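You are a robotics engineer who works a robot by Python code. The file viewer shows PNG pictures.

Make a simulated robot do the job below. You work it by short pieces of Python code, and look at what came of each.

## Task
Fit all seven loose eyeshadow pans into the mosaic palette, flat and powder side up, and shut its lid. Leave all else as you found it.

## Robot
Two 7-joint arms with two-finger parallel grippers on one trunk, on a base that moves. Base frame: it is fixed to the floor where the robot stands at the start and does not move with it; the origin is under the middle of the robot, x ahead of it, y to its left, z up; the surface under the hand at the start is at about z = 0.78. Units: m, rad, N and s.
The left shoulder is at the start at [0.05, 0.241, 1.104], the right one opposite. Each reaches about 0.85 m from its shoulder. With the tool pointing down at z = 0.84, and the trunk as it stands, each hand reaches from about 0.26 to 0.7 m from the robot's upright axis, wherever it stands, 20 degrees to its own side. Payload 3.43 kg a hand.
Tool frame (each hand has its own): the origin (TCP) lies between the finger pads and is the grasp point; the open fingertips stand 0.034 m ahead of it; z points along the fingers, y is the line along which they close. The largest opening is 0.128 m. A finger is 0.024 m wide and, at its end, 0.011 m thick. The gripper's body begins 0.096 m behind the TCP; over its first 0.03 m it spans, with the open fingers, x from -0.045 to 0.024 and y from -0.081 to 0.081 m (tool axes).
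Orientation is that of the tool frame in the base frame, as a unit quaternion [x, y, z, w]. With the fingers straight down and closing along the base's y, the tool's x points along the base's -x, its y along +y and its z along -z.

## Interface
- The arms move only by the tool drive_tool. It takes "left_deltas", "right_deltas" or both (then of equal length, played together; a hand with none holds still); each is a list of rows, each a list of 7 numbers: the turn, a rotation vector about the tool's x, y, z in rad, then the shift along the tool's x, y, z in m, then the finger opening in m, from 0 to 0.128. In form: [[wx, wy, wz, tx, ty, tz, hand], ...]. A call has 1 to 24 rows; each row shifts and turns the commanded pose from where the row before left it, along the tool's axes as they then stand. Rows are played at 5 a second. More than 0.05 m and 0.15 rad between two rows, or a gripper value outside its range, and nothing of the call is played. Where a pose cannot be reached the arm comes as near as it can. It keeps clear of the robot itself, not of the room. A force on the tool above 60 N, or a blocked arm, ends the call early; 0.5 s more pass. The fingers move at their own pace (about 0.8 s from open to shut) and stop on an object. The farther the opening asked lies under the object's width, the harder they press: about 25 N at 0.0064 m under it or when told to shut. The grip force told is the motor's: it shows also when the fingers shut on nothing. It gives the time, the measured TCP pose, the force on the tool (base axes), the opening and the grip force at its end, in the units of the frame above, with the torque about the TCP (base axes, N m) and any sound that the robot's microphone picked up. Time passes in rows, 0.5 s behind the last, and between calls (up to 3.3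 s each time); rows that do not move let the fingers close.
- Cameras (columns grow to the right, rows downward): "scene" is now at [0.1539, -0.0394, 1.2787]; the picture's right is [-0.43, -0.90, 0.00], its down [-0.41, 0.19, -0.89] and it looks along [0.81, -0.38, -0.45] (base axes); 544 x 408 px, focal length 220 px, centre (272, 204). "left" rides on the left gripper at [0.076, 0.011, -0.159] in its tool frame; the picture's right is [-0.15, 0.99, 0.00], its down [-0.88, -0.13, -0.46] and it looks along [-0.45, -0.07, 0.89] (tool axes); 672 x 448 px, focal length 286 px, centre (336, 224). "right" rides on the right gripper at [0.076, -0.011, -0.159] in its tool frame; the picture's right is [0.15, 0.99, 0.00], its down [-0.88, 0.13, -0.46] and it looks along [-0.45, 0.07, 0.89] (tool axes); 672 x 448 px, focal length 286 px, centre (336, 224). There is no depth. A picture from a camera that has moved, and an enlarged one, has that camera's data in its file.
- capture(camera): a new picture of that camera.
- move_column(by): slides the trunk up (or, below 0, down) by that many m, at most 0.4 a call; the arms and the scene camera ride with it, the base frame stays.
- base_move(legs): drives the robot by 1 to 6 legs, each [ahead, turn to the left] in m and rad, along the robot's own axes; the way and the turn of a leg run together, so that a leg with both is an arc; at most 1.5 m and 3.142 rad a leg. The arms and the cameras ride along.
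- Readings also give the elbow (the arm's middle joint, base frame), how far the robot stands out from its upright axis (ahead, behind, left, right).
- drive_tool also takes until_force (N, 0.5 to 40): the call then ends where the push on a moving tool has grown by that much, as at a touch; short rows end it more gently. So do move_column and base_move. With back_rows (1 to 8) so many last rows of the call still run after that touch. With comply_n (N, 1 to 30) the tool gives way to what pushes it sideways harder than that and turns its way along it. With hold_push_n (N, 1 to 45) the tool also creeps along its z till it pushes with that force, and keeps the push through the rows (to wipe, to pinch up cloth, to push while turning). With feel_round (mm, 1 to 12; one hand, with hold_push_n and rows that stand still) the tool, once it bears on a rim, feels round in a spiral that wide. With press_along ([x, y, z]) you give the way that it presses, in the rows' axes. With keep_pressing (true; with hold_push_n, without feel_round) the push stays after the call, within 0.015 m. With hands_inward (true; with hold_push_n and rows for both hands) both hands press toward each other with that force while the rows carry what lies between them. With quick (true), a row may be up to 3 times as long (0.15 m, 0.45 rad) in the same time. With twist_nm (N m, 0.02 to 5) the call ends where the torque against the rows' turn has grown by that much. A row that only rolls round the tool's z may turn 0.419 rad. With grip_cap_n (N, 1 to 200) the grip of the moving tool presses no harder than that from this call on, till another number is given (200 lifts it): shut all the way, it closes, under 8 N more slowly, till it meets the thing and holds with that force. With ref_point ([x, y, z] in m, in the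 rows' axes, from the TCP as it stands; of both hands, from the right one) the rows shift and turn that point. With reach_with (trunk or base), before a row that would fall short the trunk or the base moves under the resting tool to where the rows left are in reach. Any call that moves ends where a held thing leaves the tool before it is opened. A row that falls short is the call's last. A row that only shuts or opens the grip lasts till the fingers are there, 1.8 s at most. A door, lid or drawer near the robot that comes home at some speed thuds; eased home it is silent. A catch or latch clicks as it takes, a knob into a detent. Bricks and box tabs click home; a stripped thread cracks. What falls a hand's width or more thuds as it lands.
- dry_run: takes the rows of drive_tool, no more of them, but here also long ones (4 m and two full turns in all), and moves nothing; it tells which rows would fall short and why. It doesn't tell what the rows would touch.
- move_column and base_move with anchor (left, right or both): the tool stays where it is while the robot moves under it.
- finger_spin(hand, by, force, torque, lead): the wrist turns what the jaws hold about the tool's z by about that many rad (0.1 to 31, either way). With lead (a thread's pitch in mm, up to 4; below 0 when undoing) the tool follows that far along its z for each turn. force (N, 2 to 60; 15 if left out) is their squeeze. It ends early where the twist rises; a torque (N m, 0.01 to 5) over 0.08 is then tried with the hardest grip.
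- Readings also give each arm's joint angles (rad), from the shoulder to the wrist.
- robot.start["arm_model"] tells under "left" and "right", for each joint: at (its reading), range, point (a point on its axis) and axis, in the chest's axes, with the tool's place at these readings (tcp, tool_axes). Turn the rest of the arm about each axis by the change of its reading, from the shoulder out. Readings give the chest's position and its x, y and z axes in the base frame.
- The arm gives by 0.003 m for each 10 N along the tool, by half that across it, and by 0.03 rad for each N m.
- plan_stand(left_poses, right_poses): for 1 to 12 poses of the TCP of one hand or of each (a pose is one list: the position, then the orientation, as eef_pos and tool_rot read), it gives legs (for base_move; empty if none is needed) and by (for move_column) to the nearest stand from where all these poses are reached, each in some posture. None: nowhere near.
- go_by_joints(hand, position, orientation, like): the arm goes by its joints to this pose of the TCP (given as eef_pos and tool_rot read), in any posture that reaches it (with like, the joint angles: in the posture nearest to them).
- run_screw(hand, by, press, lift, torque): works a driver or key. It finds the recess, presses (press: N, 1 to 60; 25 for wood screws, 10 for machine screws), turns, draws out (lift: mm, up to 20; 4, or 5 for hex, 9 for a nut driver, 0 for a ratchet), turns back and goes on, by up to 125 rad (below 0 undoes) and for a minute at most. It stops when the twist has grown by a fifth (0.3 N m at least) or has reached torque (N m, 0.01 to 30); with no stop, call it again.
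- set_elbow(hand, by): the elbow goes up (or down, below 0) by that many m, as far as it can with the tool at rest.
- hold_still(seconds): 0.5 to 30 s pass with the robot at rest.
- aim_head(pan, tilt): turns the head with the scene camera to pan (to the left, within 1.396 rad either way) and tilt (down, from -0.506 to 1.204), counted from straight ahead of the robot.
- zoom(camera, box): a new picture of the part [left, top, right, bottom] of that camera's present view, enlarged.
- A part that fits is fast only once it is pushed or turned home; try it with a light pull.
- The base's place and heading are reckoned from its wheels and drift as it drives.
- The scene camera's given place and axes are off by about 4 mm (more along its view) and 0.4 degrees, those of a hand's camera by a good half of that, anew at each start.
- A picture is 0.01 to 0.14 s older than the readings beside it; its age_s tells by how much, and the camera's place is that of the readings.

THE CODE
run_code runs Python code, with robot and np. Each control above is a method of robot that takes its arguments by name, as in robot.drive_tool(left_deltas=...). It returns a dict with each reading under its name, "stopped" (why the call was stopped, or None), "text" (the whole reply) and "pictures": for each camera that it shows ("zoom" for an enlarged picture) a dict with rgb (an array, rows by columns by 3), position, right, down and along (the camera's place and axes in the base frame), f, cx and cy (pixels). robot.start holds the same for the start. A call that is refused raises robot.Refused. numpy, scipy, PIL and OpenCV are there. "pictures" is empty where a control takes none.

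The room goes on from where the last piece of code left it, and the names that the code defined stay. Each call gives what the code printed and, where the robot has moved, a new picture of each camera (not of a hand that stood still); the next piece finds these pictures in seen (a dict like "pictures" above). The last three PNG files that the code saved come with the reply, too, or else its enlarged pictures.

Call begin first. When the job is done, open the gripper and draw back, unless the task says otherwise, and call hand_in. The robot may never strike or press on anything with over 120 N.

Request:
begin()

```text
The code runs in /workdir/runs/start0.
clock: 0.0
left_eef_pos: [0.5061, 0.0449, 1.002]
left_tool_rot: [0.0, 1.0, 0.0, 0.0]
left_force: [0.5, 0.7, -0.6]
left_wrist_torque: [0.0, 0.0, 0.05]
left_grip_width: 0.1282
left_grasp_force: 0.1
left_joint angles: [1.833, 0.236, -1.532, 1.274, -1.354, 1.74, -2.079]
left_elbow: [0.346, 0.2948, 1.1859]
right_eef_pos: [0.4926, -0.3369, 1.063]
right_tool_rot: [0.0, 1.0, 0.001, 0.0]
right_force: [0.7, -0.1, -0.2]
right_wrist_torque: [-0.01, -0.02, -0.01]
right_grip_width: 0.128
right_grasp_force: 0.0
right_joint angles: [1.864, 0.871, -1.381, 1.393, -1.445, 2.011, -2.573]
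right_elbow: [0.2549, -0.4672, 1.1666]
trunk travel left (down, up): [-0.275, 0.126]
robot x, y, heading: [-0.0047, 0.0014, 0.002]
stands out: [0.552, 0.28, 0.356, 0.53]
chest position: [-0.0003, 0.0001, 1.1033]
chest axes: [[1.0, 0.0, 0.0], [0.0, 1.0, 0.0], [0.0, 0.0, 1.0]]
head pan, tilt: [-0.44, 0.468]
at 0 s; pictures: scene, right, left
```

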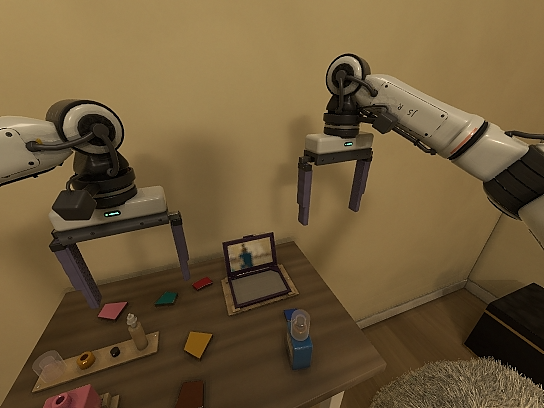

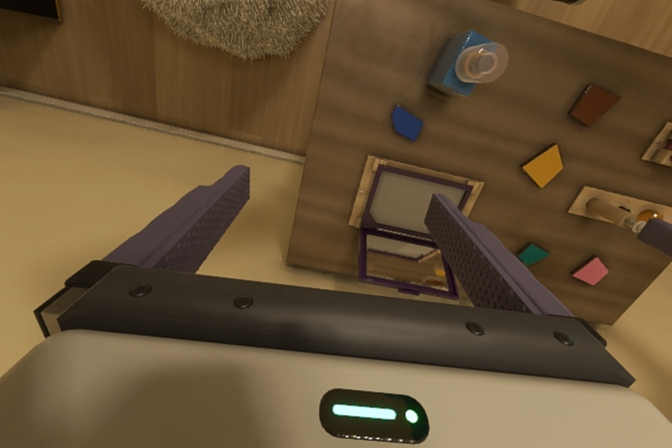

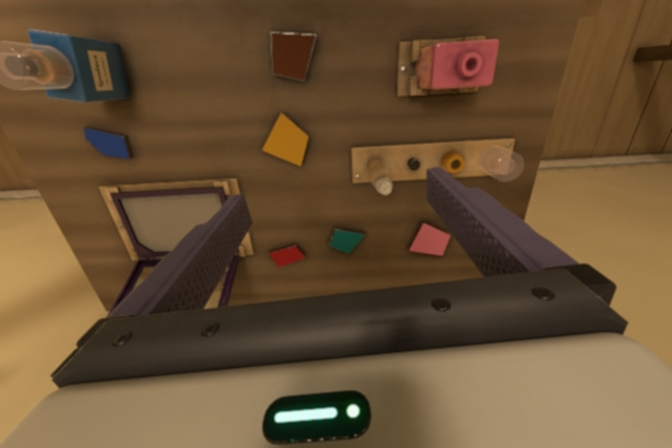

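```python
print(robot.start.keys())
print(robot.start['arm_model'])
for k,v in robot.start['pictures'].items():
    print(k,{a:b for a,b in v.items() if a!='rgb'})
r=robot.zoom(camera='scene',box=[200,220,320,330])
r=robot.zoom(camera='scene',box=[20,260,230,408])
r=robot.zoom(camera='right',box=[330,140,500,310])
print(r['text'])
```

```text
dict_keys(['stopped', 'text', 'clock', 'left_eef_pos', 'left_tool_rot', 'left_force', 'left_wrist_torque', 'left_grip_width', 'left_grasp_force', 'left_joint angles', 'left_elbow', 'right_eef_pos', 'right_tool_rot', 'right_force', 'right_wrist_torque', 'right_grip_width', 'right_grasp_force', 'right_joint angles', 'right_elbow', 'trunk travel left (down, up)', 'robot x, y, heading', 'stands out', 'chest position', 'chest axes', 'head pan, tilt', 'pictures', 'arm_model'])
{'left': {'at': [1.83294, 0.23492, -1.5317, 1.27392, -1.35368, 1.73922, -2.07869], 'range': [[-1.15192, 2.96706], [-0.40143, 2.56563], [-2.56563, 2.56563], [0.03491, 2.51327], [-2.86234, 2.86234], [-2.00713, 2.00713], [-3.00197, 3.00197]], 'point': [[0.05, 0.1768, 0.0], [0.05, 0.2412, 0.0], [0.1374, 0.2628, 0.0234], [0.3455, 0.2939, 0.0801], [0.4083, 0.2214, 0.1004], [0.5062, 0.0457, 0.1346], [0.5062, 0.0457, 0.0796]], 'axis': [[0.0, -1.0, 0.0], [-0.2591, 0.0, 0.9658], [-0.9393, -0.2329, -0.252], [0.2677, -0.0381, -0.9627], [-0.48, 0.8611, -0.1675], [0.8735, 0.4868, -0.0002], [0.0002, -0.0001, 1.0]], 'slides': [False, False, False, False, False, False, False], 'tcp': [0.5061, 0.0457, -0.1014], 'tool_axes': [[-1.0, -0.0005, 0.0002], [-0.0005, 1.0, 0.0001], [-0.0002, 0.0001, -1.0]]}, 'right': {'at': [1.86471, 0.87109, -1.38038, 1.39312, -1.44566, 2.00992, -2.57262], 'range': [[-1.15192, 2.96706], [-0.40143, 2.56563], [-2.56563, 2.56563], [0.03491, 2.51327], [-2.86234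, 2.86234], [-2.00713, 2.00713], [-3.00197, 3.00197]], 'point': [[0.05, -0.1767, 0.0], [0.05, -0.2411, 0.0], [0.1073, -0.3123, 0.0174], [0.2543, -0.4657, 0.0658], [0.3373, -0.4362, 0.1089], [0.4929, -0.3368, 0.1957], [0.4929, -0.3368, 0.1407]], 'axis': [[0.0, -1.0, 0.0], [0.2897, 0.0, -0.9571], [0.6163, -0.7651, 0.1866], [-0.4231, -0.1219, 0.8978], [0.7626, 0.4872, 0.4255], [-0.5383, 0.8428, -0.0003], [0.0005, 0.0, -1.0]], 'slides': [False, False, False, False, False, False, False], 'tcp': [0.493, -0.3368, -0.0403], 'tool_axes': [[-1.0, 0.0007, -0.0005], [0.0007, 1.0, 0.0], [0.0005, 0.0, -1.0]]}}
scene {'position': array([ 0.1539, -0.0394,  1.2787]), 'right': array([-0.4256, -0.9049,  0.    ]), 'down': array([-0.4075,  0.1917, -0.8929]), 'along': array([ 0.808 , -0.38  , -0.4503]), 'f': 220.4, 'cx': 272.0, 'cy': 204.0, 'age_s': 0.027}
right {'position': array([ 0.4164, -0.3489,  1.222 ]), 'right': array([-0.1468,  0.9891, -0.0014]), 'down': array([0.8804, 0.1313, 0.4556]), 'along': array([ 0.4509,  0.0657, -0.8902]), 'f': 286.0, 'cx': 336.0, 'cy': 224.0, 'age_s': 0.041}
left {'position': array([0.4299, 0.0573, 1.163 ]), 'right': array([ 1.458e-01,  9.893e-01, -2.000e-04]), 'down': array([ 0.8815, -0.1298,  0.454 ]), 'along': array([ 0.4491, -0.0663, -0.891 ]), 'f': 286.0, 'cx': 336.0, 'cy': 224.0, 'age_s': 0.054}
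2.63 times; it has an f, cx and cy of its own
at 0 s; pictures: 002_zoom.png, 003_zoom.png, 004_zoom.png
```

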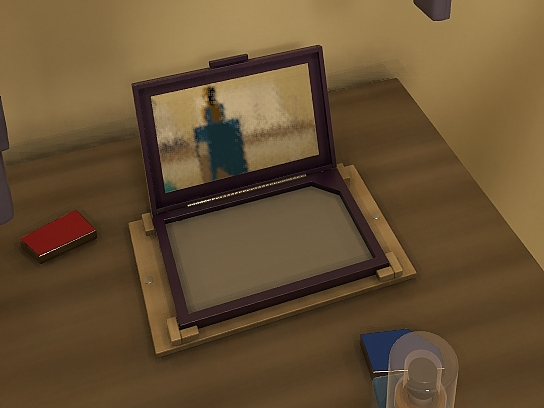

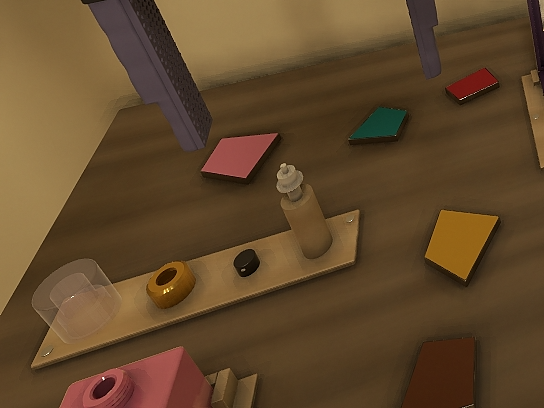

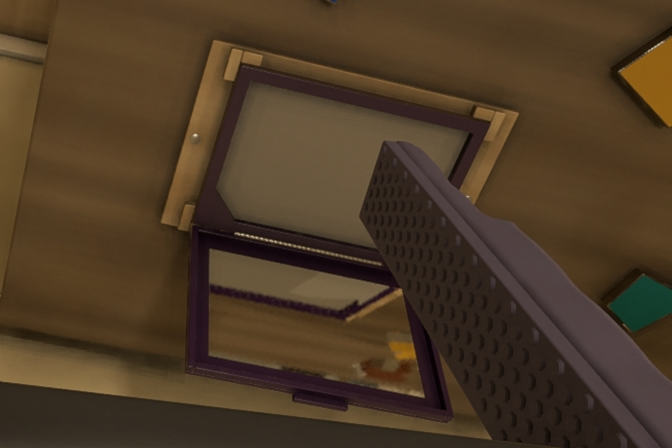

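```python
import numpy as np, cv2
from PIL import Image
from scipy.spatial.transform import Rotation as Rot
np.set_printoptions(precision=4,suppress=True,linewidth=160)
def ray(p,u,v):
    d=np.array(p['along'])+np.array(p['right'])*(u-p['cx'])/p['f']+np.array(p['down'])*(v-p['cy'])/p['f']
    return d
def bp(p,u,v,z):
    d=ray(p,u,v); o=np.array(p['position'])
    return o+d*(z-o[2])/d[2]
def proj(p,X):
    X=np.atleast_2d(X)-np.array(p['position'])
    a=X@np.array(p['along'])
    return np.stack([p['cx']+p['f']*(X@np.array(p['right']))/a,p['cy']+p['f']*(X@np.array(p['down']))/a],-1)
def save(a,n):
    Image.fromarray(np.ascontiguousarray(a)).save(n)
r=robot.aim_head(pan=0.0,tilt=0.95)
print(r['text'])
```

```text
clock: 1.3
left_eef_pos: [0.5061, 0.0449, 1.002]
left_tool_rot: [0.0, 1.0, 0.0, 0.0]
left_force: [0.0, 0.4, 0.2]
left_wrist_torque: [0.0, -0.03, 0.01]
left_grip_width: 0.1282
left_grasp_force: 0.0
left_joint angles: [1.833, 0.236, -1.532, 1.274, -1.354, 1.74, -2.079]
left_elbow: [0.346, 0.2948, 1.1859]
right_eef_pos: [0.4926, -0.3369, 1.063]
right_tool_rot: [0.0, 1.0, 0.001, 0.0]
right_force: [-0.3, -0.2, 0.0]
right_wrist_torque: [0.0, -0.02, -0.03]
right_grip_width: 0.128
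right_grasp_force: 0.1
right_joint angles: [1.864, 0.871, -1.381, 1.393, -1.445, 2.011, -2.573]
right_elbow: [0.2549, -0.4672, 1.1666]
trunk travel left (down, up): [-0.275, 0.126]
robot x, y, heading: [-0.0047, 0.0014, 0.002]
stands out: [0.552, 0.28, 0.356, 0.53]
chest position: [-0.0003, 0.0001, 1.1034]
chest axes: [[1.0, 0.0, 0.0], [0.0, 1.0, 0.0], [0.0, 0.0, 1.0]]
head pan, tilt: [0.0, 0.949]
at 1 s; pictures: scene
```

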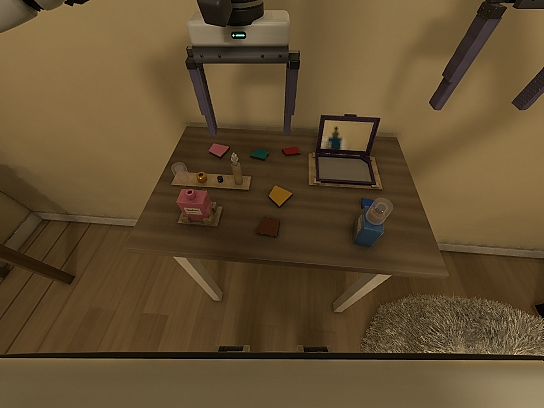

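```python
r=robot.zoom(camera='scene',box=[120,110,300,245]);z1=r['pictures']['zoom']
r=robot.zoom(camera='scene',box=[270,105,460,280]);z2=r['pictures']['zoom']
r=robot.zoom(camera='scene',box=[300,110,390,195]);z3=r['pictures']['zoom']
p=seen['scene']
for n,(u,v) in dict(pink=(219,150),teal=(259,154),red=(291,151),yellow=(279,195),brown=(268,227),blue=(367,203),pal=(344,168),c1=(185,126),c2=(397,137),c3=(448,274),c4=(130,250)).items():
    print(n,bp(p,u,v,0.785))
```

```text
pink [0.6721 0.1631 0.785 ]
teal [0.6541 0.0397 0.785 ]
red [ 0.6677 -0.0576  0.785 ]
yellow [ 0.4972 -0.0179  0.785 ]
brown [0.4017 0.0097 0.785 ]
blue [ 0.4716 -0.2407  0.785 ]
pal [ 0.5954 -0.2058  0.785 ]
c1 [0.7934 0.2954 0.785 ]
c2 [ 0.7352 -0.4037  0.785 ]
c3 [ 0.2912 -0.3623  0.785 ]
c4 [0.3436 0.3126 0.785 ]
at 1 s; pictures: 007_zoom.png, 008_zoom.png, 009_zoom.png
```

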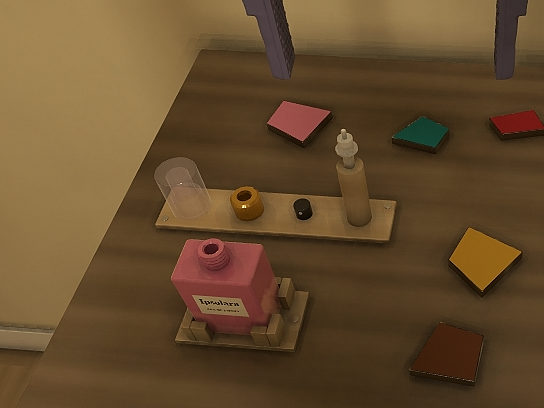

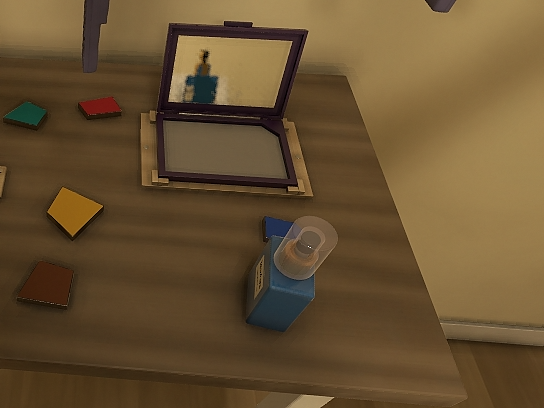

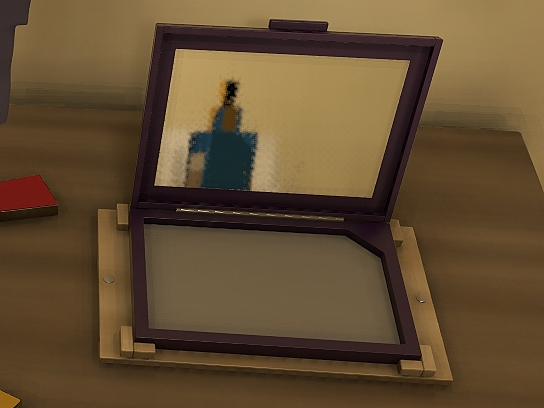

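```python
S={'r':r}
def upd(r):
    if 'left_eef_pos' in r: S['r']=r
    return r
S['r']=robot.hold_still(seconds=0.5)
def pose(h):
    r=S['r']; return np.array(r[h+'_eef_pos']),Rot.from_quat(r[h+'_tool_rot'])
G={'left':0.128,'right':0.128}
RD=Rot.from_quat([0,1,0,0])
def Rz(a): return Rot.from_rotvec([0,0,np.radians(a)])
def Ry(a): return Rot.from_rotvec([0,np.radians(a),0])
def Rx(a): return Rot.from_rotvec([np.radians(a),0,0])
def mkrows(p0,R0,p1,R1,g,step=0.04,astep=0.12,nmin=1):
    dR=(R0.inv()*R1).as_rotvec()
    n=int(max(nmin,np.ceil(np.linalg.norm(p1-p0)/step),np.ceil(np.linalg.norm(dR)/astep)))
    rows=[];Rc=R0
    for i in range(n):
        t=Rc.inv().apply((p1-p0)/n)
        rows.append([*map(float,dR/n),*map(float,t),float(g)])
        Rc=Rc*Rot.from_rotvec(dR/n)
    return rows
def brief(r,h):
    print(h,'t',r['clock'],'pos',np.array(r[h+'_eef_pos']),'rot',np.array(r[h+'_tool_rot']),'F',r[h+'_force'],'w',r[h+'_grip_width'],'gf',r[h+'_grasp_force'],'stop',r['stopped'])
def goto(h,p,R=None,g=None,step=0.04,astep=0.12,nmin=1,quiet=False,**kw):
    p0,R0=pose(h)
    if R is None: R=R0
    if g is not None: G[h]=g
    rows=mkrows(p0,R0,np.array(p,float),R,G[h],step,astep,nmin)
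    for i in range(0,len(rows),24):
        r=upd(robot.drive_tool(**{h+'_deltas':rows[i:i+24]},**kw))
        if r['stopped']: break
    if not quiet or r['stopped']: brief(r,h)
    return r
def dry(h,p,R):
    p0,R0=pose(h)
    rows=mkrows(p0,R0,np.array(p,float),R,G[h],0.08,0.25)
    return robot.dry_run(**{h+'_deltas':rows})['text']
robot.zoom(camera='right',box=[270,0,672,330])
robot.zoom(camera='left',box=[0,0,336,320])
robot.zoom(camera='left',box=[300,0,636,300])
print(dry('left',[0.55,0.0,1.0],Rz(-60)*RD))
print(dry('right',[0.55,-0.33,1.03],Rz(60)*RD))
```

```text
left hand would fall short: row 5 (row 5: joint 7 at its end (1 is at the shoulder); short by 0.015 m and 0.227 rad; another posture of the arm reaches the last pose; with reach_with the robot looks for a place from which the rows are in reach)
right hand would fall short: row 3, 4, 5 (row 3: joint 6, 7 at its end (1 is at the shoulder); short by 0.014 m and 0.227 rad; another posture of the arm reaches the last pose; with reach_with the robot looks for a place from which the rows are in reach)
at 2 s; pictures: scene, 011_zoom.png, 012_zoom.png, 013_zoom.png
```

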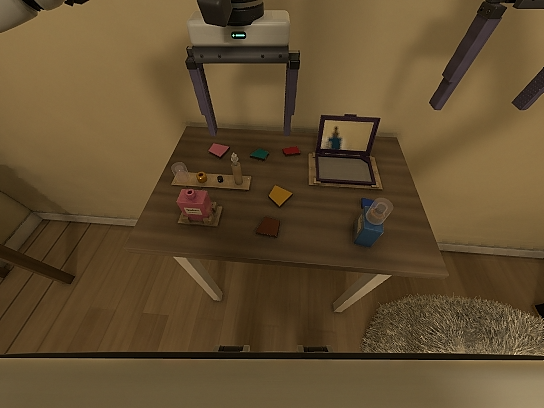

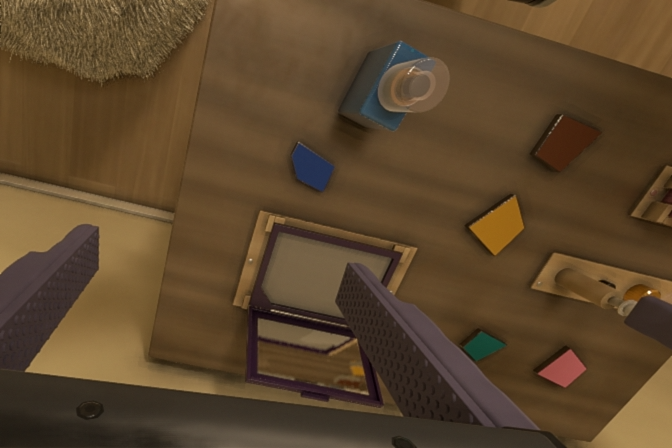

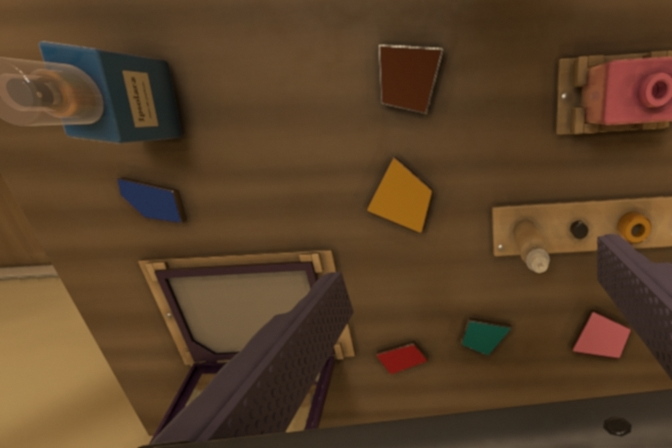

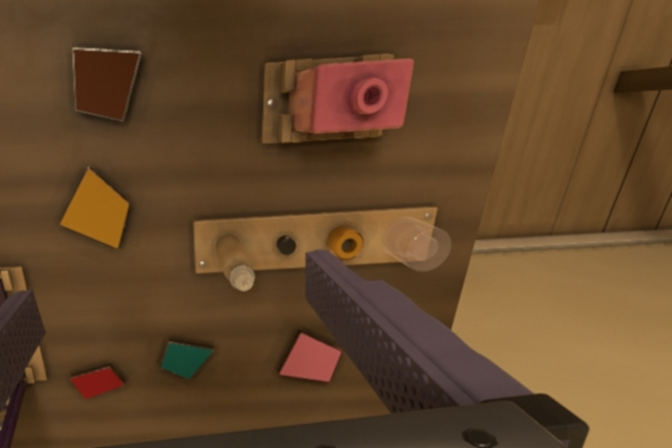

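```python
print(dry('left',[0.61,0.12,0.98],Ry(-10)*RD))
print(dry('right',[0.60,-0.45,0.98],Ry(-10)*RD))
```

```text
every row is in reach
right hand would fall short: row 3 (row 3: joint 7 at its end (1 is at the shoulder); short by 0.007 m and 0.0 rad; another posture of the arm reaches the last pose; with reach_with the robot looks for a place from which the rows are in reach)
at 2 s; pictures: scene
```

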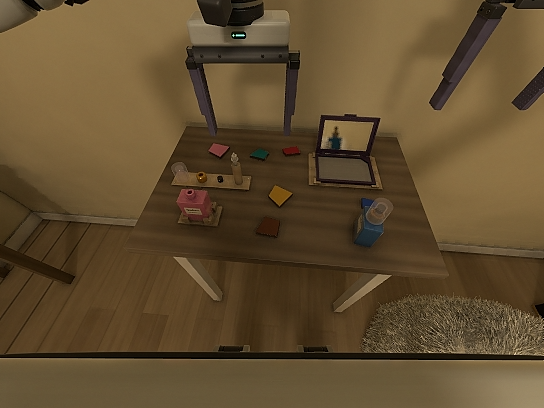

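```python
goto('left',[0.61,0.10,1.0],Ry(-10)*RD,g=0.0)
goto('right',[0.58,-0.44,1.01],Ry(-10)*RD,g=0.0)
```

```text
left t 3.5 pos [0.6134 0.1016 0.9984] rot [0.    0.996 0.    0.087] F [0.6, 0.8, 0.4] w 0.0002 gf 19.5 stop None
right t 4.8 pos [ 0.5809 -0.4448  1.011 ] rot [0.    0.996 0.    0.085] F [-0.4, 0.1, 0.6] w 0.0 gf 19.5 stop None
at 5 s; pictures: scene, right, left
```

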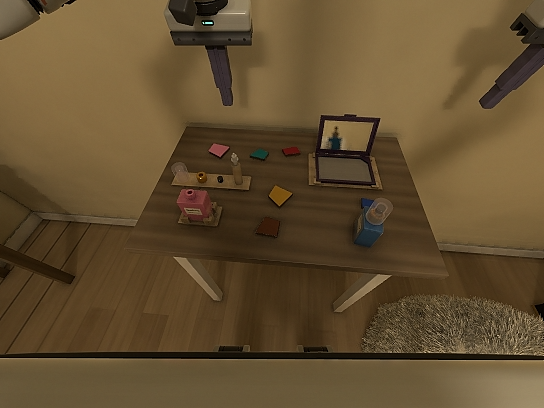

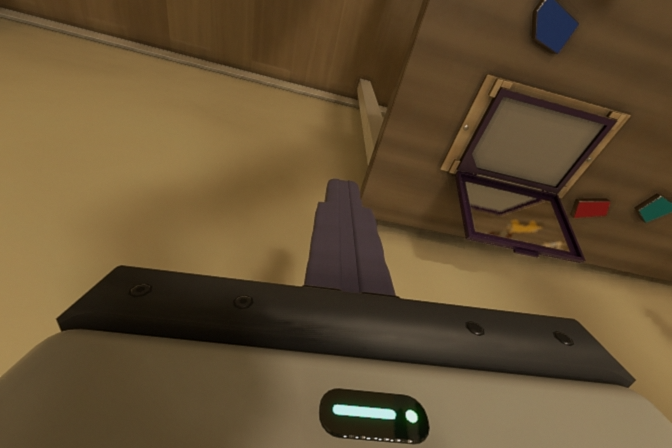

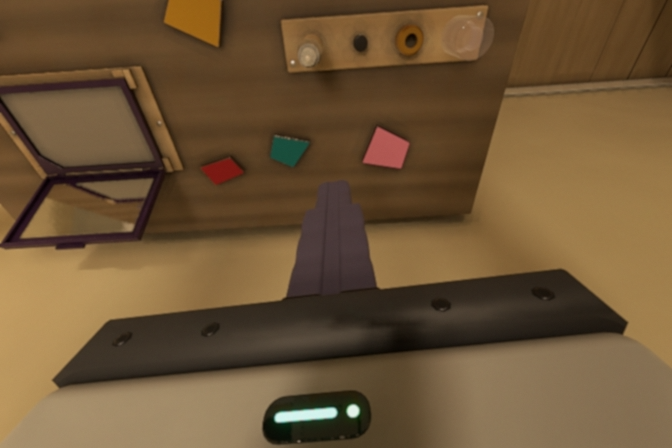

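```python
def tri(obs):
    A=np.zeros((3,3));b=np.zeros(3)
    for p,u,v in obs:
        d=ray(p,u,v);d/=np.linalg.norm(d);M=np.eye(3)-np.outer(d,d);A+=M;b+=M@np.array(p['position'])
    X=np.linalg.solve(A,b)
    return X,[float(np.linalg.norm(proj(p,X)[0]-[u,v])) for p,u,v in obs]
def rect(p,x0,x1,y0,y1,z,res):
    # image up = +x, image right = -y
    H=int(round((x1-x0)/res));W=int(round((y1-y0)/res))
    yy,xx=np.meshgrid(y1-(np.arange(W)+.5)*res,x1-(np.arange(H)+.5)*res)
    uv=proj(p,np.stack([xx.ravel(),yy.ravel(),np.full(xx.size,z)],-1)).reshape(H,W,2).astype(np.float32)
    return cv2.remap(np.ascontiguousarray(p['rgb']),uv[...,0]-.5,uv[...,1]-.5,cv2.INTER_CUBIC)
V1=dict(seen)
L,Rr,Sc=V1['left'],V1['right'],V1['scene']
print('lid top left',tri([(L,140,238),(Rr,585,261),(Sc,321,115)]))
print('lid top right',tri([(L,2,247),(Rr,466,240),(Sc,380,118)]))
print('board near left',tri([(L,142,67),(Rr,630,115),(Sc,308,184)]))
ims=[rect(p,0.25,0.85,-0.45,0.35,0.78,0.001) for p in (L,Rr,Sc,robot.start['pictures']['right'])]
save(np.vstack([np.hstack(ims[:2]),np.hstack(ims[2:])]),'a.png')
```

```text
lid top left (array([ 0.6802, -0.1266,  0.896 ]), [4.223082780039335, 1.768351428318614, 1.7864714963982489])
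lid top right (array([ 0.6689, -0.2825,  0.8959]), [3.9488672408867385, 1.6820070130373117, 1.3232594269347895])
board near left (array([ 0.5313, -0.0943,  0.7872]), [2.3621203879785373, 1.2322969072740322, 0.9727424880700054])
at 5 s; pictures: a.png
```

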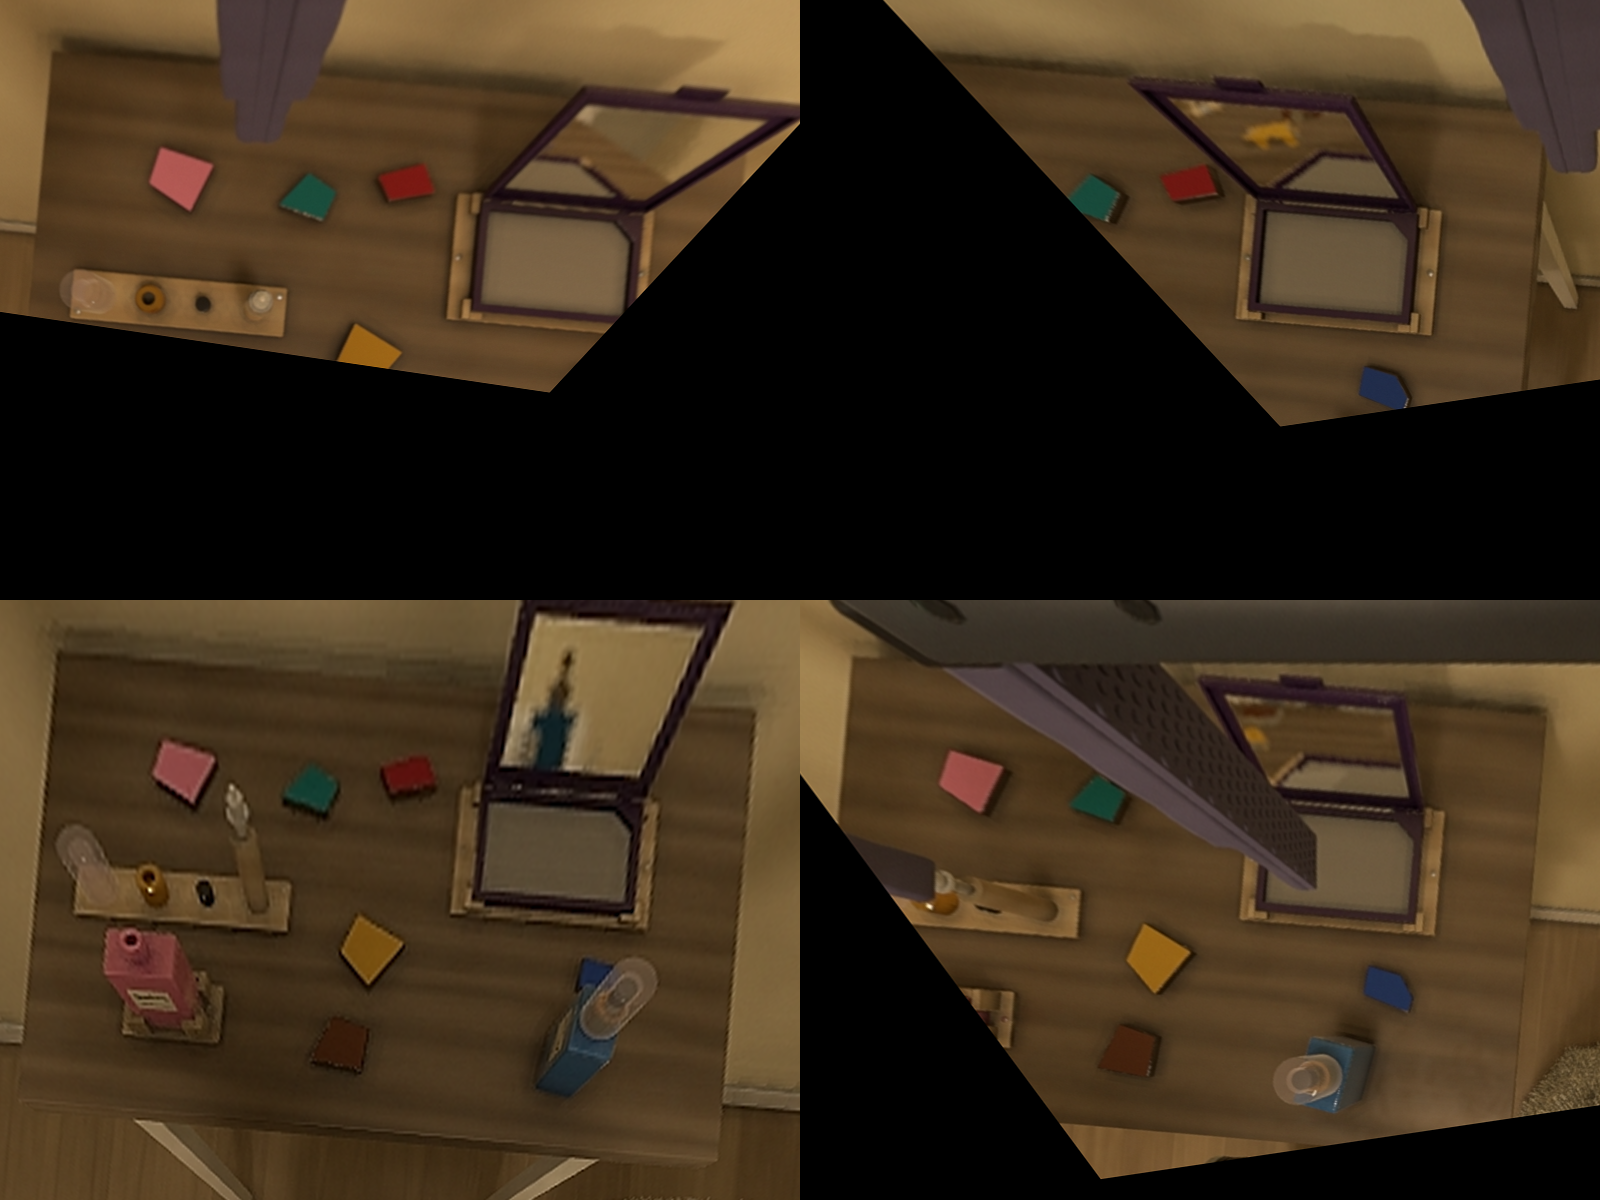

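```python
ims=[]
for pan,tilt in [(1.2,0.7),(0.5,1.2),(-1.2,0.7),(-0.5,1.2)]:
    upd(robot.aim_head(pan=pan,tilt=tilt))
    ims.append(robot.capture(camera='scene')['pictures']['scene']['rgb'])
save(np.vstack([np.hstack(ims[:2]),np.hstack(ims[2:])]),'a.png')
upd(robot.aim_head(pan=-0.2,tilt=0.9));
```

```text
at 13 s; pictures: scene, a.png
```

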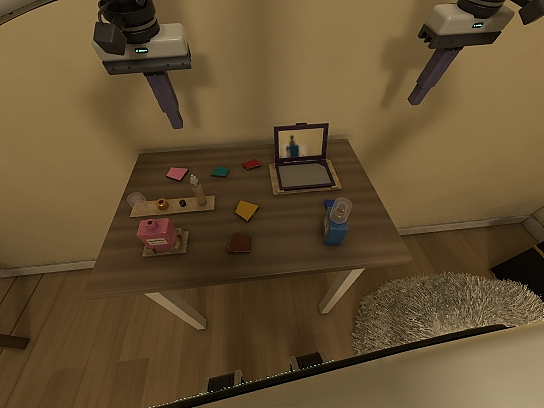

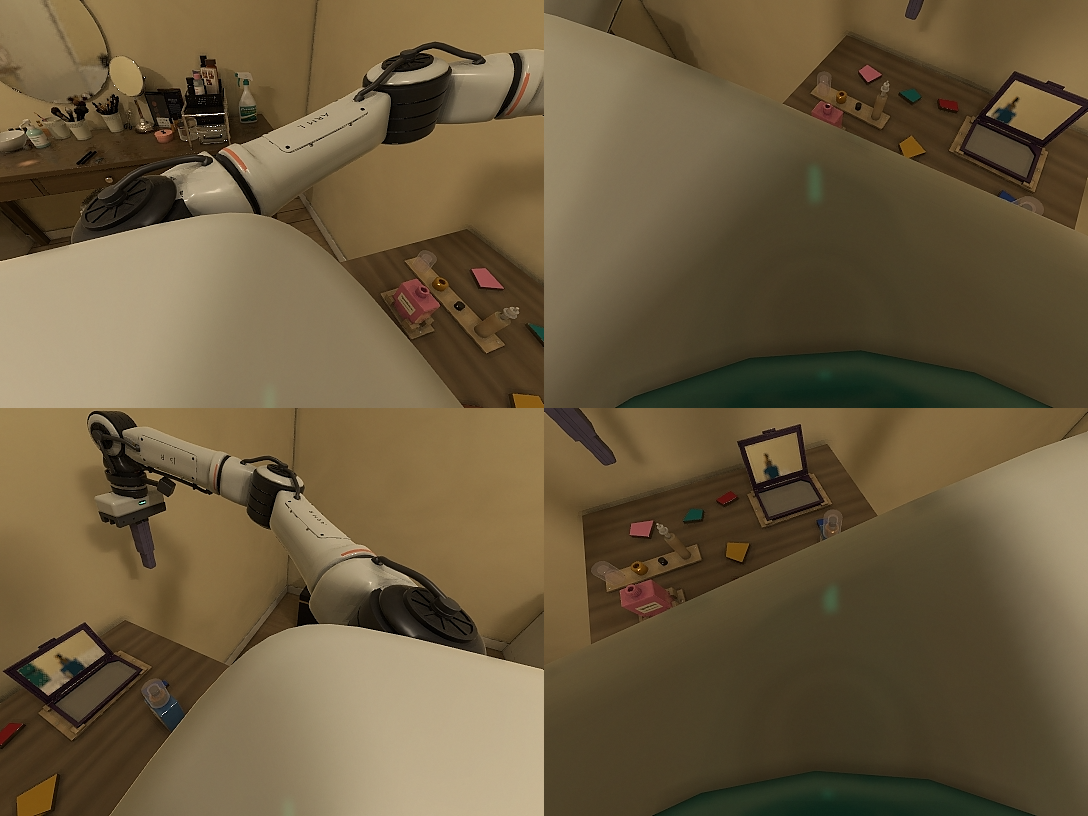

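```python
goto('right',[0.54,-0.33,1.02],Rz(-90)*RD)
print(dry('right',[0.595,-0.30,1.0],Rz(-179)*RD))
goto('right',[0.595,-0.30,1.0],Rz(-179)*RD)
print(S['r']['right_joint angles'])
```

```text
right t 16.0 pos [ 0.5371 -0.3243  1.0216] rot [0.708 0.706 0.    0.001] F [0.4, 0.0, 0.8] w 0.0 gf 20.1 stop None
every row is in reach
right t 19.1 pos [ 0.5985 -0.3012  0.9986] rot [ 1.     0.009  0.001 -0.002] F [-0.7, -0.4, -0.2] w 0.0 gf 19.1 stop None
[1.833, 0.548, -1.637, 0.899, -1.436, 1.763, 0.34]
at 19 s; pictures: scene, right
```

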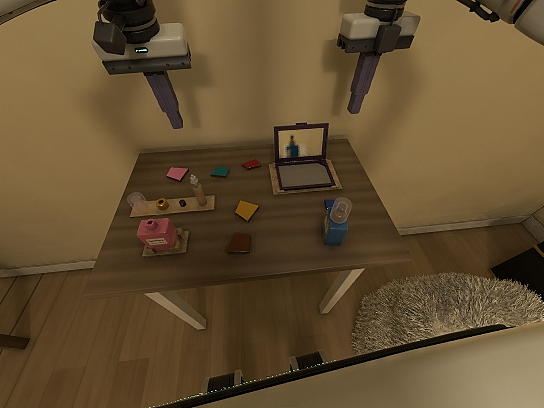

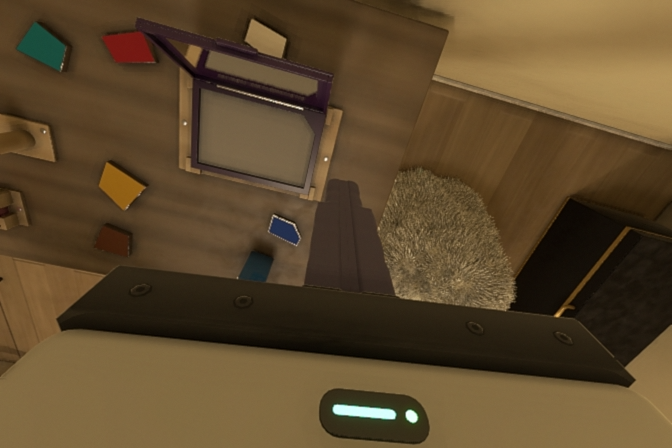

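```python
V2=dict(seen)
S['r']=robot.hold_still(seconds=0.5);brief(S['r'],'left');brief(S['r'],'right')
z=robot.zoom(camera='right',box=[120,0,360,160])['pictures']['zoom'];V2['z']=z
z=robot.zoom(camera='right',box=[210,0,330,80])['pictures']['zoom'];V2['z2']=z
save(rect(V2['z'],0.5,0.8,-0.35,-0.05,0.787,0.0003),'a.png')
```

```text
left t 19.6 pos [0.6133 0.1018 0.9986] rot [0.    0.996 0.    0.087] F [-0.5, -0.3, -0.4] w 0.0002 gf 19.2 stop None
right t 19.6 pos [ 0.5986 -0.3012  0.9988] rot [ 1.     0.009  0.001 -0.002] F [-0.3, -0.8, 0.1] w 0.0 gf 19.5 stop None
at 20 s; pictures: scene, a.png
```

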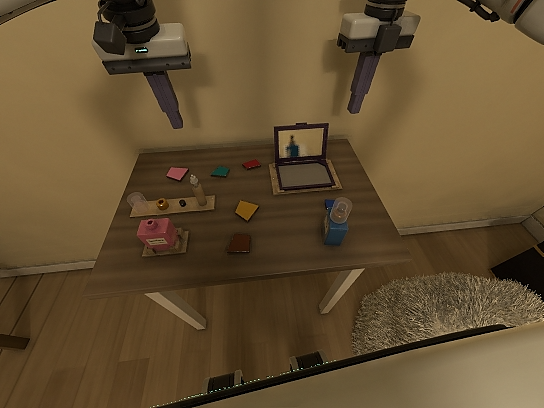

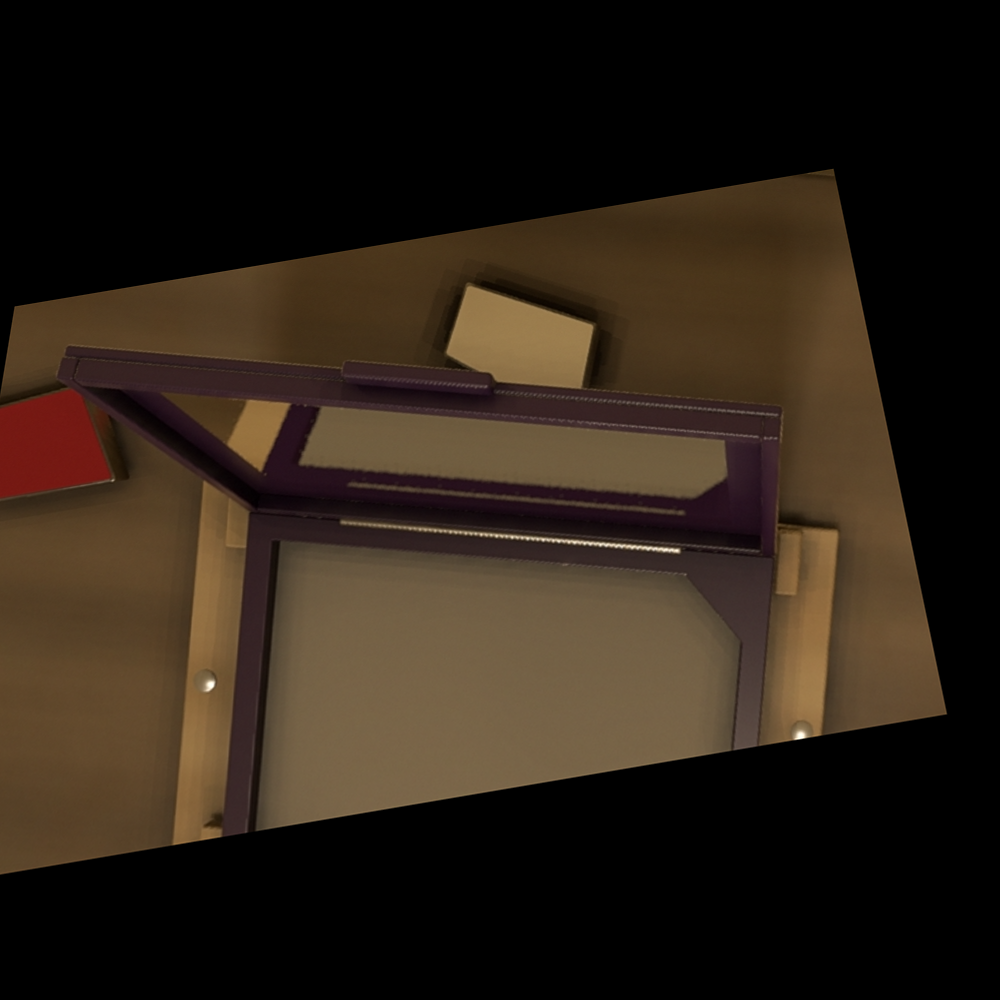

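```python
import time
goto('right',[0.45,-0.36,1.04],Ry(25)*Rz(-179)*RD)
goto('left',[0.50,0.15,1.02],RD)
```

```text
right t 21.1 pos [ 0.4509 -0.3613  1.0402] rot [ 0.976  0.008 -0.218 -0.002] F [0.3, -0.4, 0.4] w 0.0 gf 19.7 stop None
left t 22.4 pos [0.4989 0.148  1.0231] rot [ 0.001  1.    -0.002  0.004] F [0.4, 0.1, 0.4] w 0.0002 gf 20.1 stop None
at 22 s; pictures: scene, right, left
```

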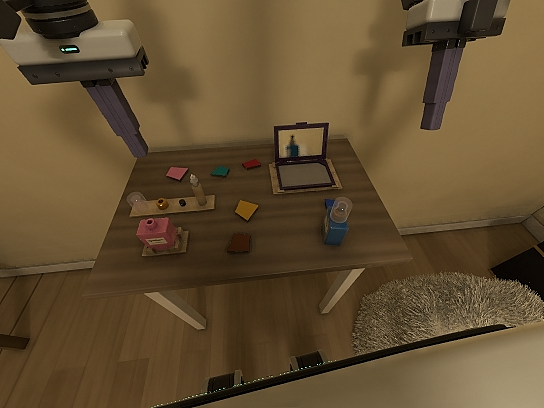

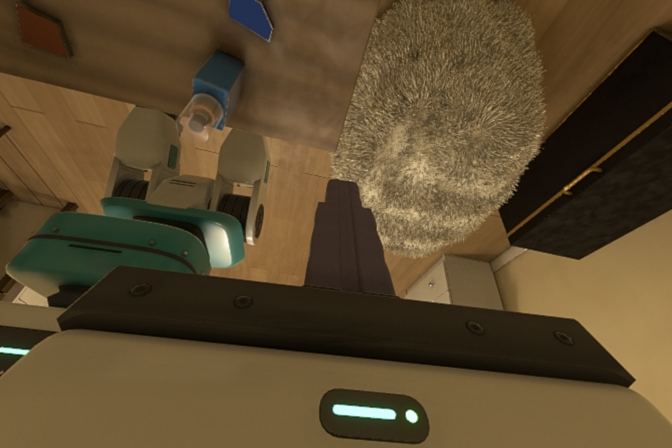

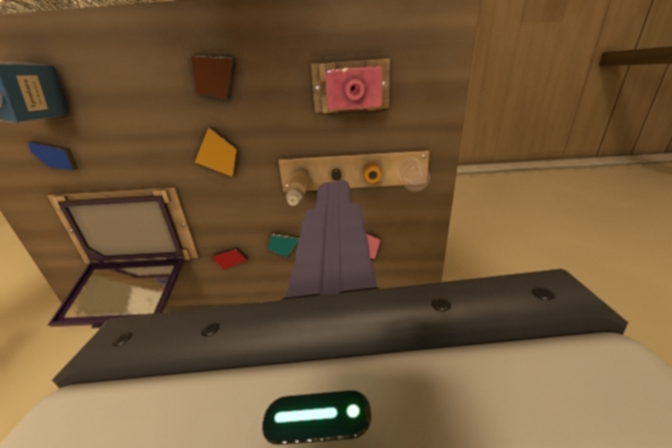

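```python
goto('right',[0.45,-0.33,1.04],Rz(-90)*RD)
goto('left',[0.42,0.22,1.04],RD)
r=upd(robot.base_move(legs=[[0.10,0]]));print(r['text'])
```

```text
right t 25.5 pos [ 0.4474 -0.328   1.0404] rot [ 0.705  0.709 -0.001  0.002] F [-0.4, -0.1, 0.6] w 0.0 gf 19.7 stop None
left t 26.5 pos [0.4191 0.2188 1.0401] rot [ 0.     1.    -0.001  0.002] F [-0.3, -0.4, 0.2] w 0.0002 gf 19.9 stop None
clock: 27.9
left_eef_pos: [0.5181, 0.2218, 1.0386]
left_tool_rot: [-0.001, 1.0, 0.001, -0.001]
left_force: [-0.4, 0.1, -0.1]
left_wrist_torque: [0.0, 0.01, -0.02]
left_grip_width: 0.0002
left_grasp_force: 19.6
left_joint angles: [1.976, 0.833, -1.536, 1.812, -1.216, 1.827, -2.114]
left_elbow: [0.3486, 0.4597, 1.1925]
right_eef_pos: [0.5493, -0.3244, 1.0405]
right_tool_rot: [0.704, 0.71, -0.003, 0.001]
right_force: [-0.1, -0.1, 0.2]
right_wrist_torque: [-0.01, 0.01, -0.06]
right_grip_width: 0.0
right_grasp_force: 19.5
right_joint angles: [2.262, 0.976, -1.96, 1.656, -1.187, 1.742, -0.937]
right_elbow: [0.3022, -0.486, 1.2198]
trunk travel left (down, up): [-0.275, 0.126]
robot x, y, heading: [0.1018, 0.0012, 0.004]
stands out: [0.514, 0.28, 0.519, 0.557]
chest position: [0.1003, 0.0011, 1.1033]
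chest axes: [[1.0, 0.0051, -0.0005], [-0.0051, 1.0, 0.0], [0.0005, 0.0, 1.0]]
head pan, tilt: [-0.202, 0.899]
at 28 s; pictures: scene, right, left
```

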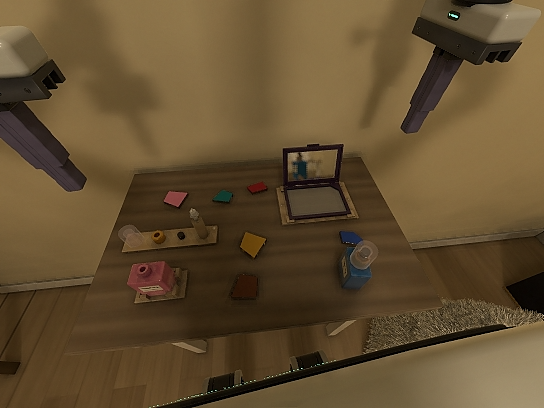

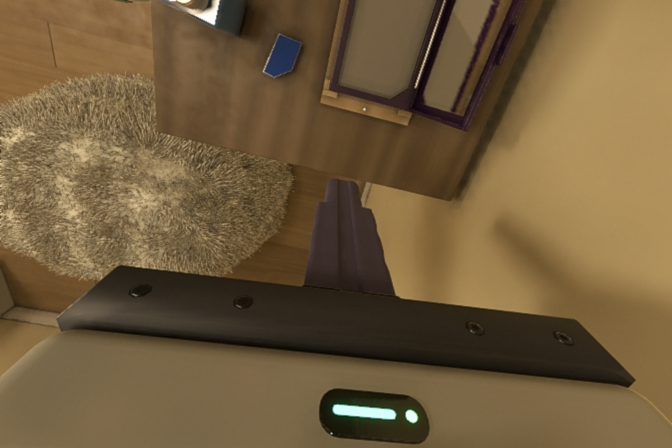

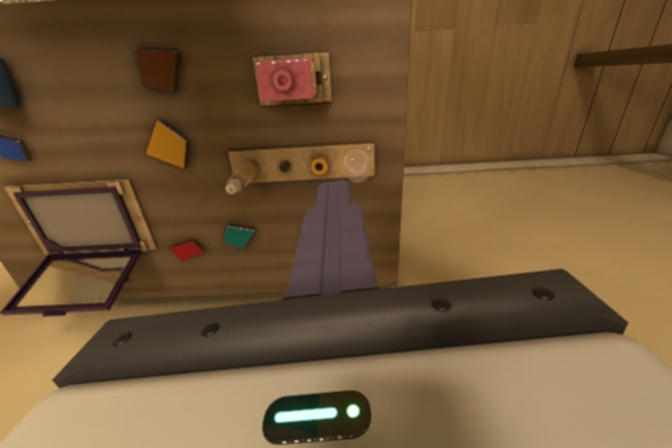

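```python
import pickle
VIEWS={}
def zoomat(cam,X,half,full=None):
    """enlarged picture about world point X; half = half width in m"""
    p=full if full is not None else robot.capture(camera=cam)['pictures'][cam]
    uv=proj(p,X)[0]; d=(np.array(X)-p['position'])@p['along']
    H,W=p['rgb'].shape[:2]
    hw=max(half*p['f']/d,W/12); hh=hw*H/W
    u=np.clip(uv[0],hw,W-hw); v=np.clip(uv[1],hh,H-hh)
    z=robot.zoom(camera=cam,box=[float(u-hw),float(v-hh),float(u+hw),float(v+hh)])['pictures']['zoom']
    if cam!='scene':
        z['tp'],z['tR']=pose(cam); z['hand']=cam
    return z
def settle(t=0.5): return upd(robot.hold_still(seconds=t))
TC=np.array([0.59,-0.205,0.79])
goto('left',[0.45,0.30,1.05],RD)
for yaw in (-90,0):
    p=np.array([0.595,-0.205,0.96])
    goto('right',p,Rz(yaw)*RD,g=0.128);settle()
    VIEWS['tray%d'%yaw]=zoomat('right',TC,0.13)
    print(S['r']['right_joint angles'])
```

```text
left t 28.9 pos [0.4491 0.2995 1.0499] rot [ 0.     1.    -0.001  0.001] F [0.2, -0.2, 0.0] w 0.0002 gf 19.5 stop None
right t 30.1 pos [ 0.5932 -0.2064  0.9589] rot [ 0.707  0.707 -0.002 -0.001] F [0.5, -0.6, -0.1] w 0.1279 gf 0.1 stop None
[2.046, 0.677, -1.962, 1.607, -1.208, 1.482, -0.724]
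right t 33.7 pos [ 0.5966 -0.2037  0.9602] rot [ 0.     1.    -0.001 -0.001] F [-0.7, 0.5, -0.2] w 0.1279 gf 0.1 stop None
[1.939, 0.688, -1.81, 1.587, -1.29, 1.569, -2.269]
at 34 s; pictures: scene, right, left, 052_zoom.png, 056_zoom.png
```

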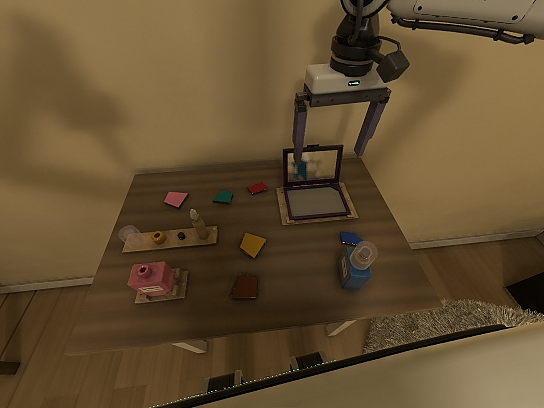

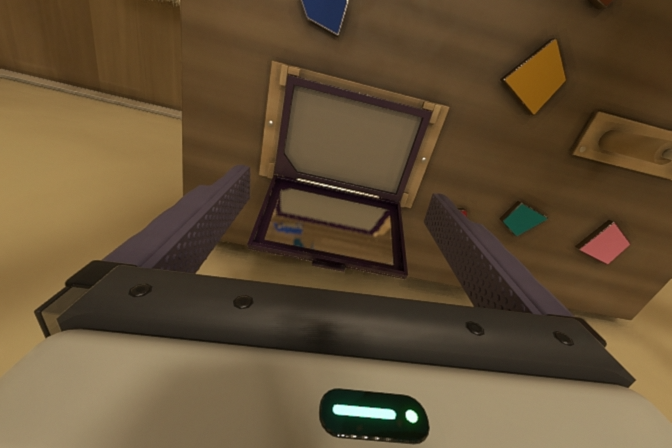

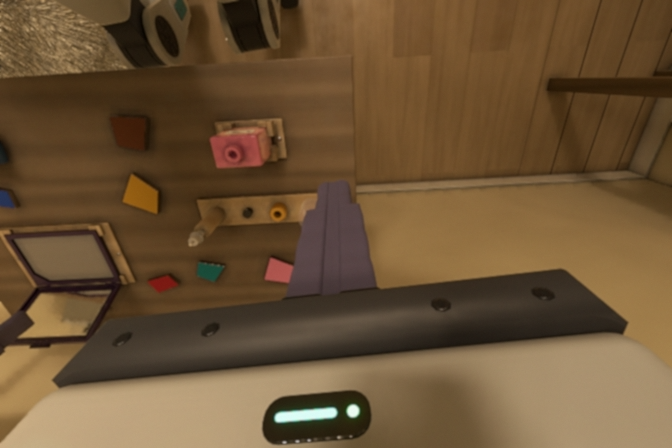

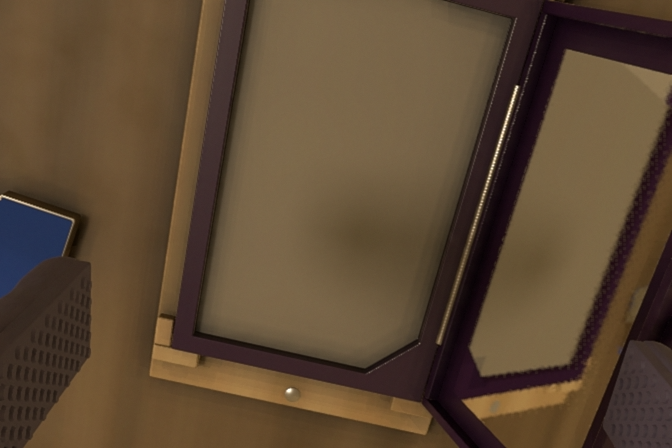

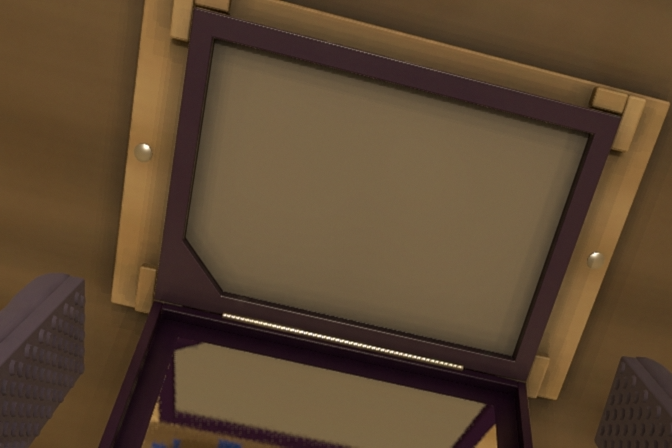

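```python
def hires(cam,pts,k=4,margin=0.0):
    full=robot.capture(camera=cam)['pictures'][cam]
    H,W=full['rgb'].shape[:2]
    pts=np.atleast_2d(pts)
    if margin:
        pts=np.vstack([pts+np.array([a,b,0])*margin for a in(-1,1) for b in(-1,1)])
    uv=proj(full,pts)
    tw,th=W//k,H//k
    if k==6: tw,th=111,74
    u0,v0=np.maximum(np.floor(uv.min(0)),0).astype(int);u1,v1=np.minimum(np.ceil(uv.max(0)),[W,H]).astype(int)
    nu=min(int(np.ceil((u1-u0)/tw)),W//tw);nv=min(int(np.ceil((v1-v0)/th)),H//th)
    u0=int(np.clip((u0+u1-nu*tw)//2,0,W-nu*tw));v0=int(np.clip((v0+v1-nv*th)//2,0,H-nv*th))
    big=np.zeros((nv*H,nu*W,3),np.uint8)
    for j in range(nv):
        for i in range(nu):
            z=robot.zoom(camera=cam,box=[u0+i*tw,v0+j*th,u0+(i+1)*tw,v0+(j+1)*th])['pictures']['zoom']
            big[j*H:(j+1)*H,i*W:(i+1)*W]=z['rgb']
            if i==0 and j==0: out=dict(z)
    out['rgb']=big; out['full']=full; out['org']=(u0,v0); out['cam']=cam
    if cam!='scene': out['tp'],out['tR']=pose(cam); out['q']=S['r'][cam+'_joint angles']
    return out
t0=time.time()
v=hires('right',TC,4,0.10);VIEWS['t0']=v
print(time.time()-t0,v['rgb'].shape,v['f'],v['cx'],v['cy'],v['org'],v['position'],v['full']['position'],v['full']['f'])
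save(v['rgb'],'a.png')
def camtool(v):
    Ri=v['tR'].inv()
    return Ri.apply(v['position']-v['tp']),Ri.apply(np.array([v['right'],v['down'],v['along']]))
for k in VIEWS: print(camtool(VIEWS[k]))
```

```text
3.9534435272216797 (896, 1344, 3) 1143.8 628.0 816.0 (179, 20) [ 0.5195 -0.2143  1.1189] [ 0.5195 -0.2143  1.1189] 286.0
(array([ 0.0782, -0.0114, -0.1583]), array([[ 0.1458,  0.9893,  0.0002],
       [-0.8806,  0.1298, -0.4556],
       [-0.4508,  0.0662,  0.8901]]))
(array([ 0.0773, -0.0112, -0.1585]), array([[ 0.1458,  0.9894, -0.0003],
       [-0.8804,  0.1295, -0.4563],
       [-0.4514,  0.0668,  0.8899]]))
(array([ 0.0773, -0.0112, -0.1585]), array([[ 0.1458,  0.9894, -0.0003],
       [-0.8804,  0.1295, -0.4563],
       [-0.4514,  0.0668,  0.8899]]))
at 34 s; pictures: a.png
```

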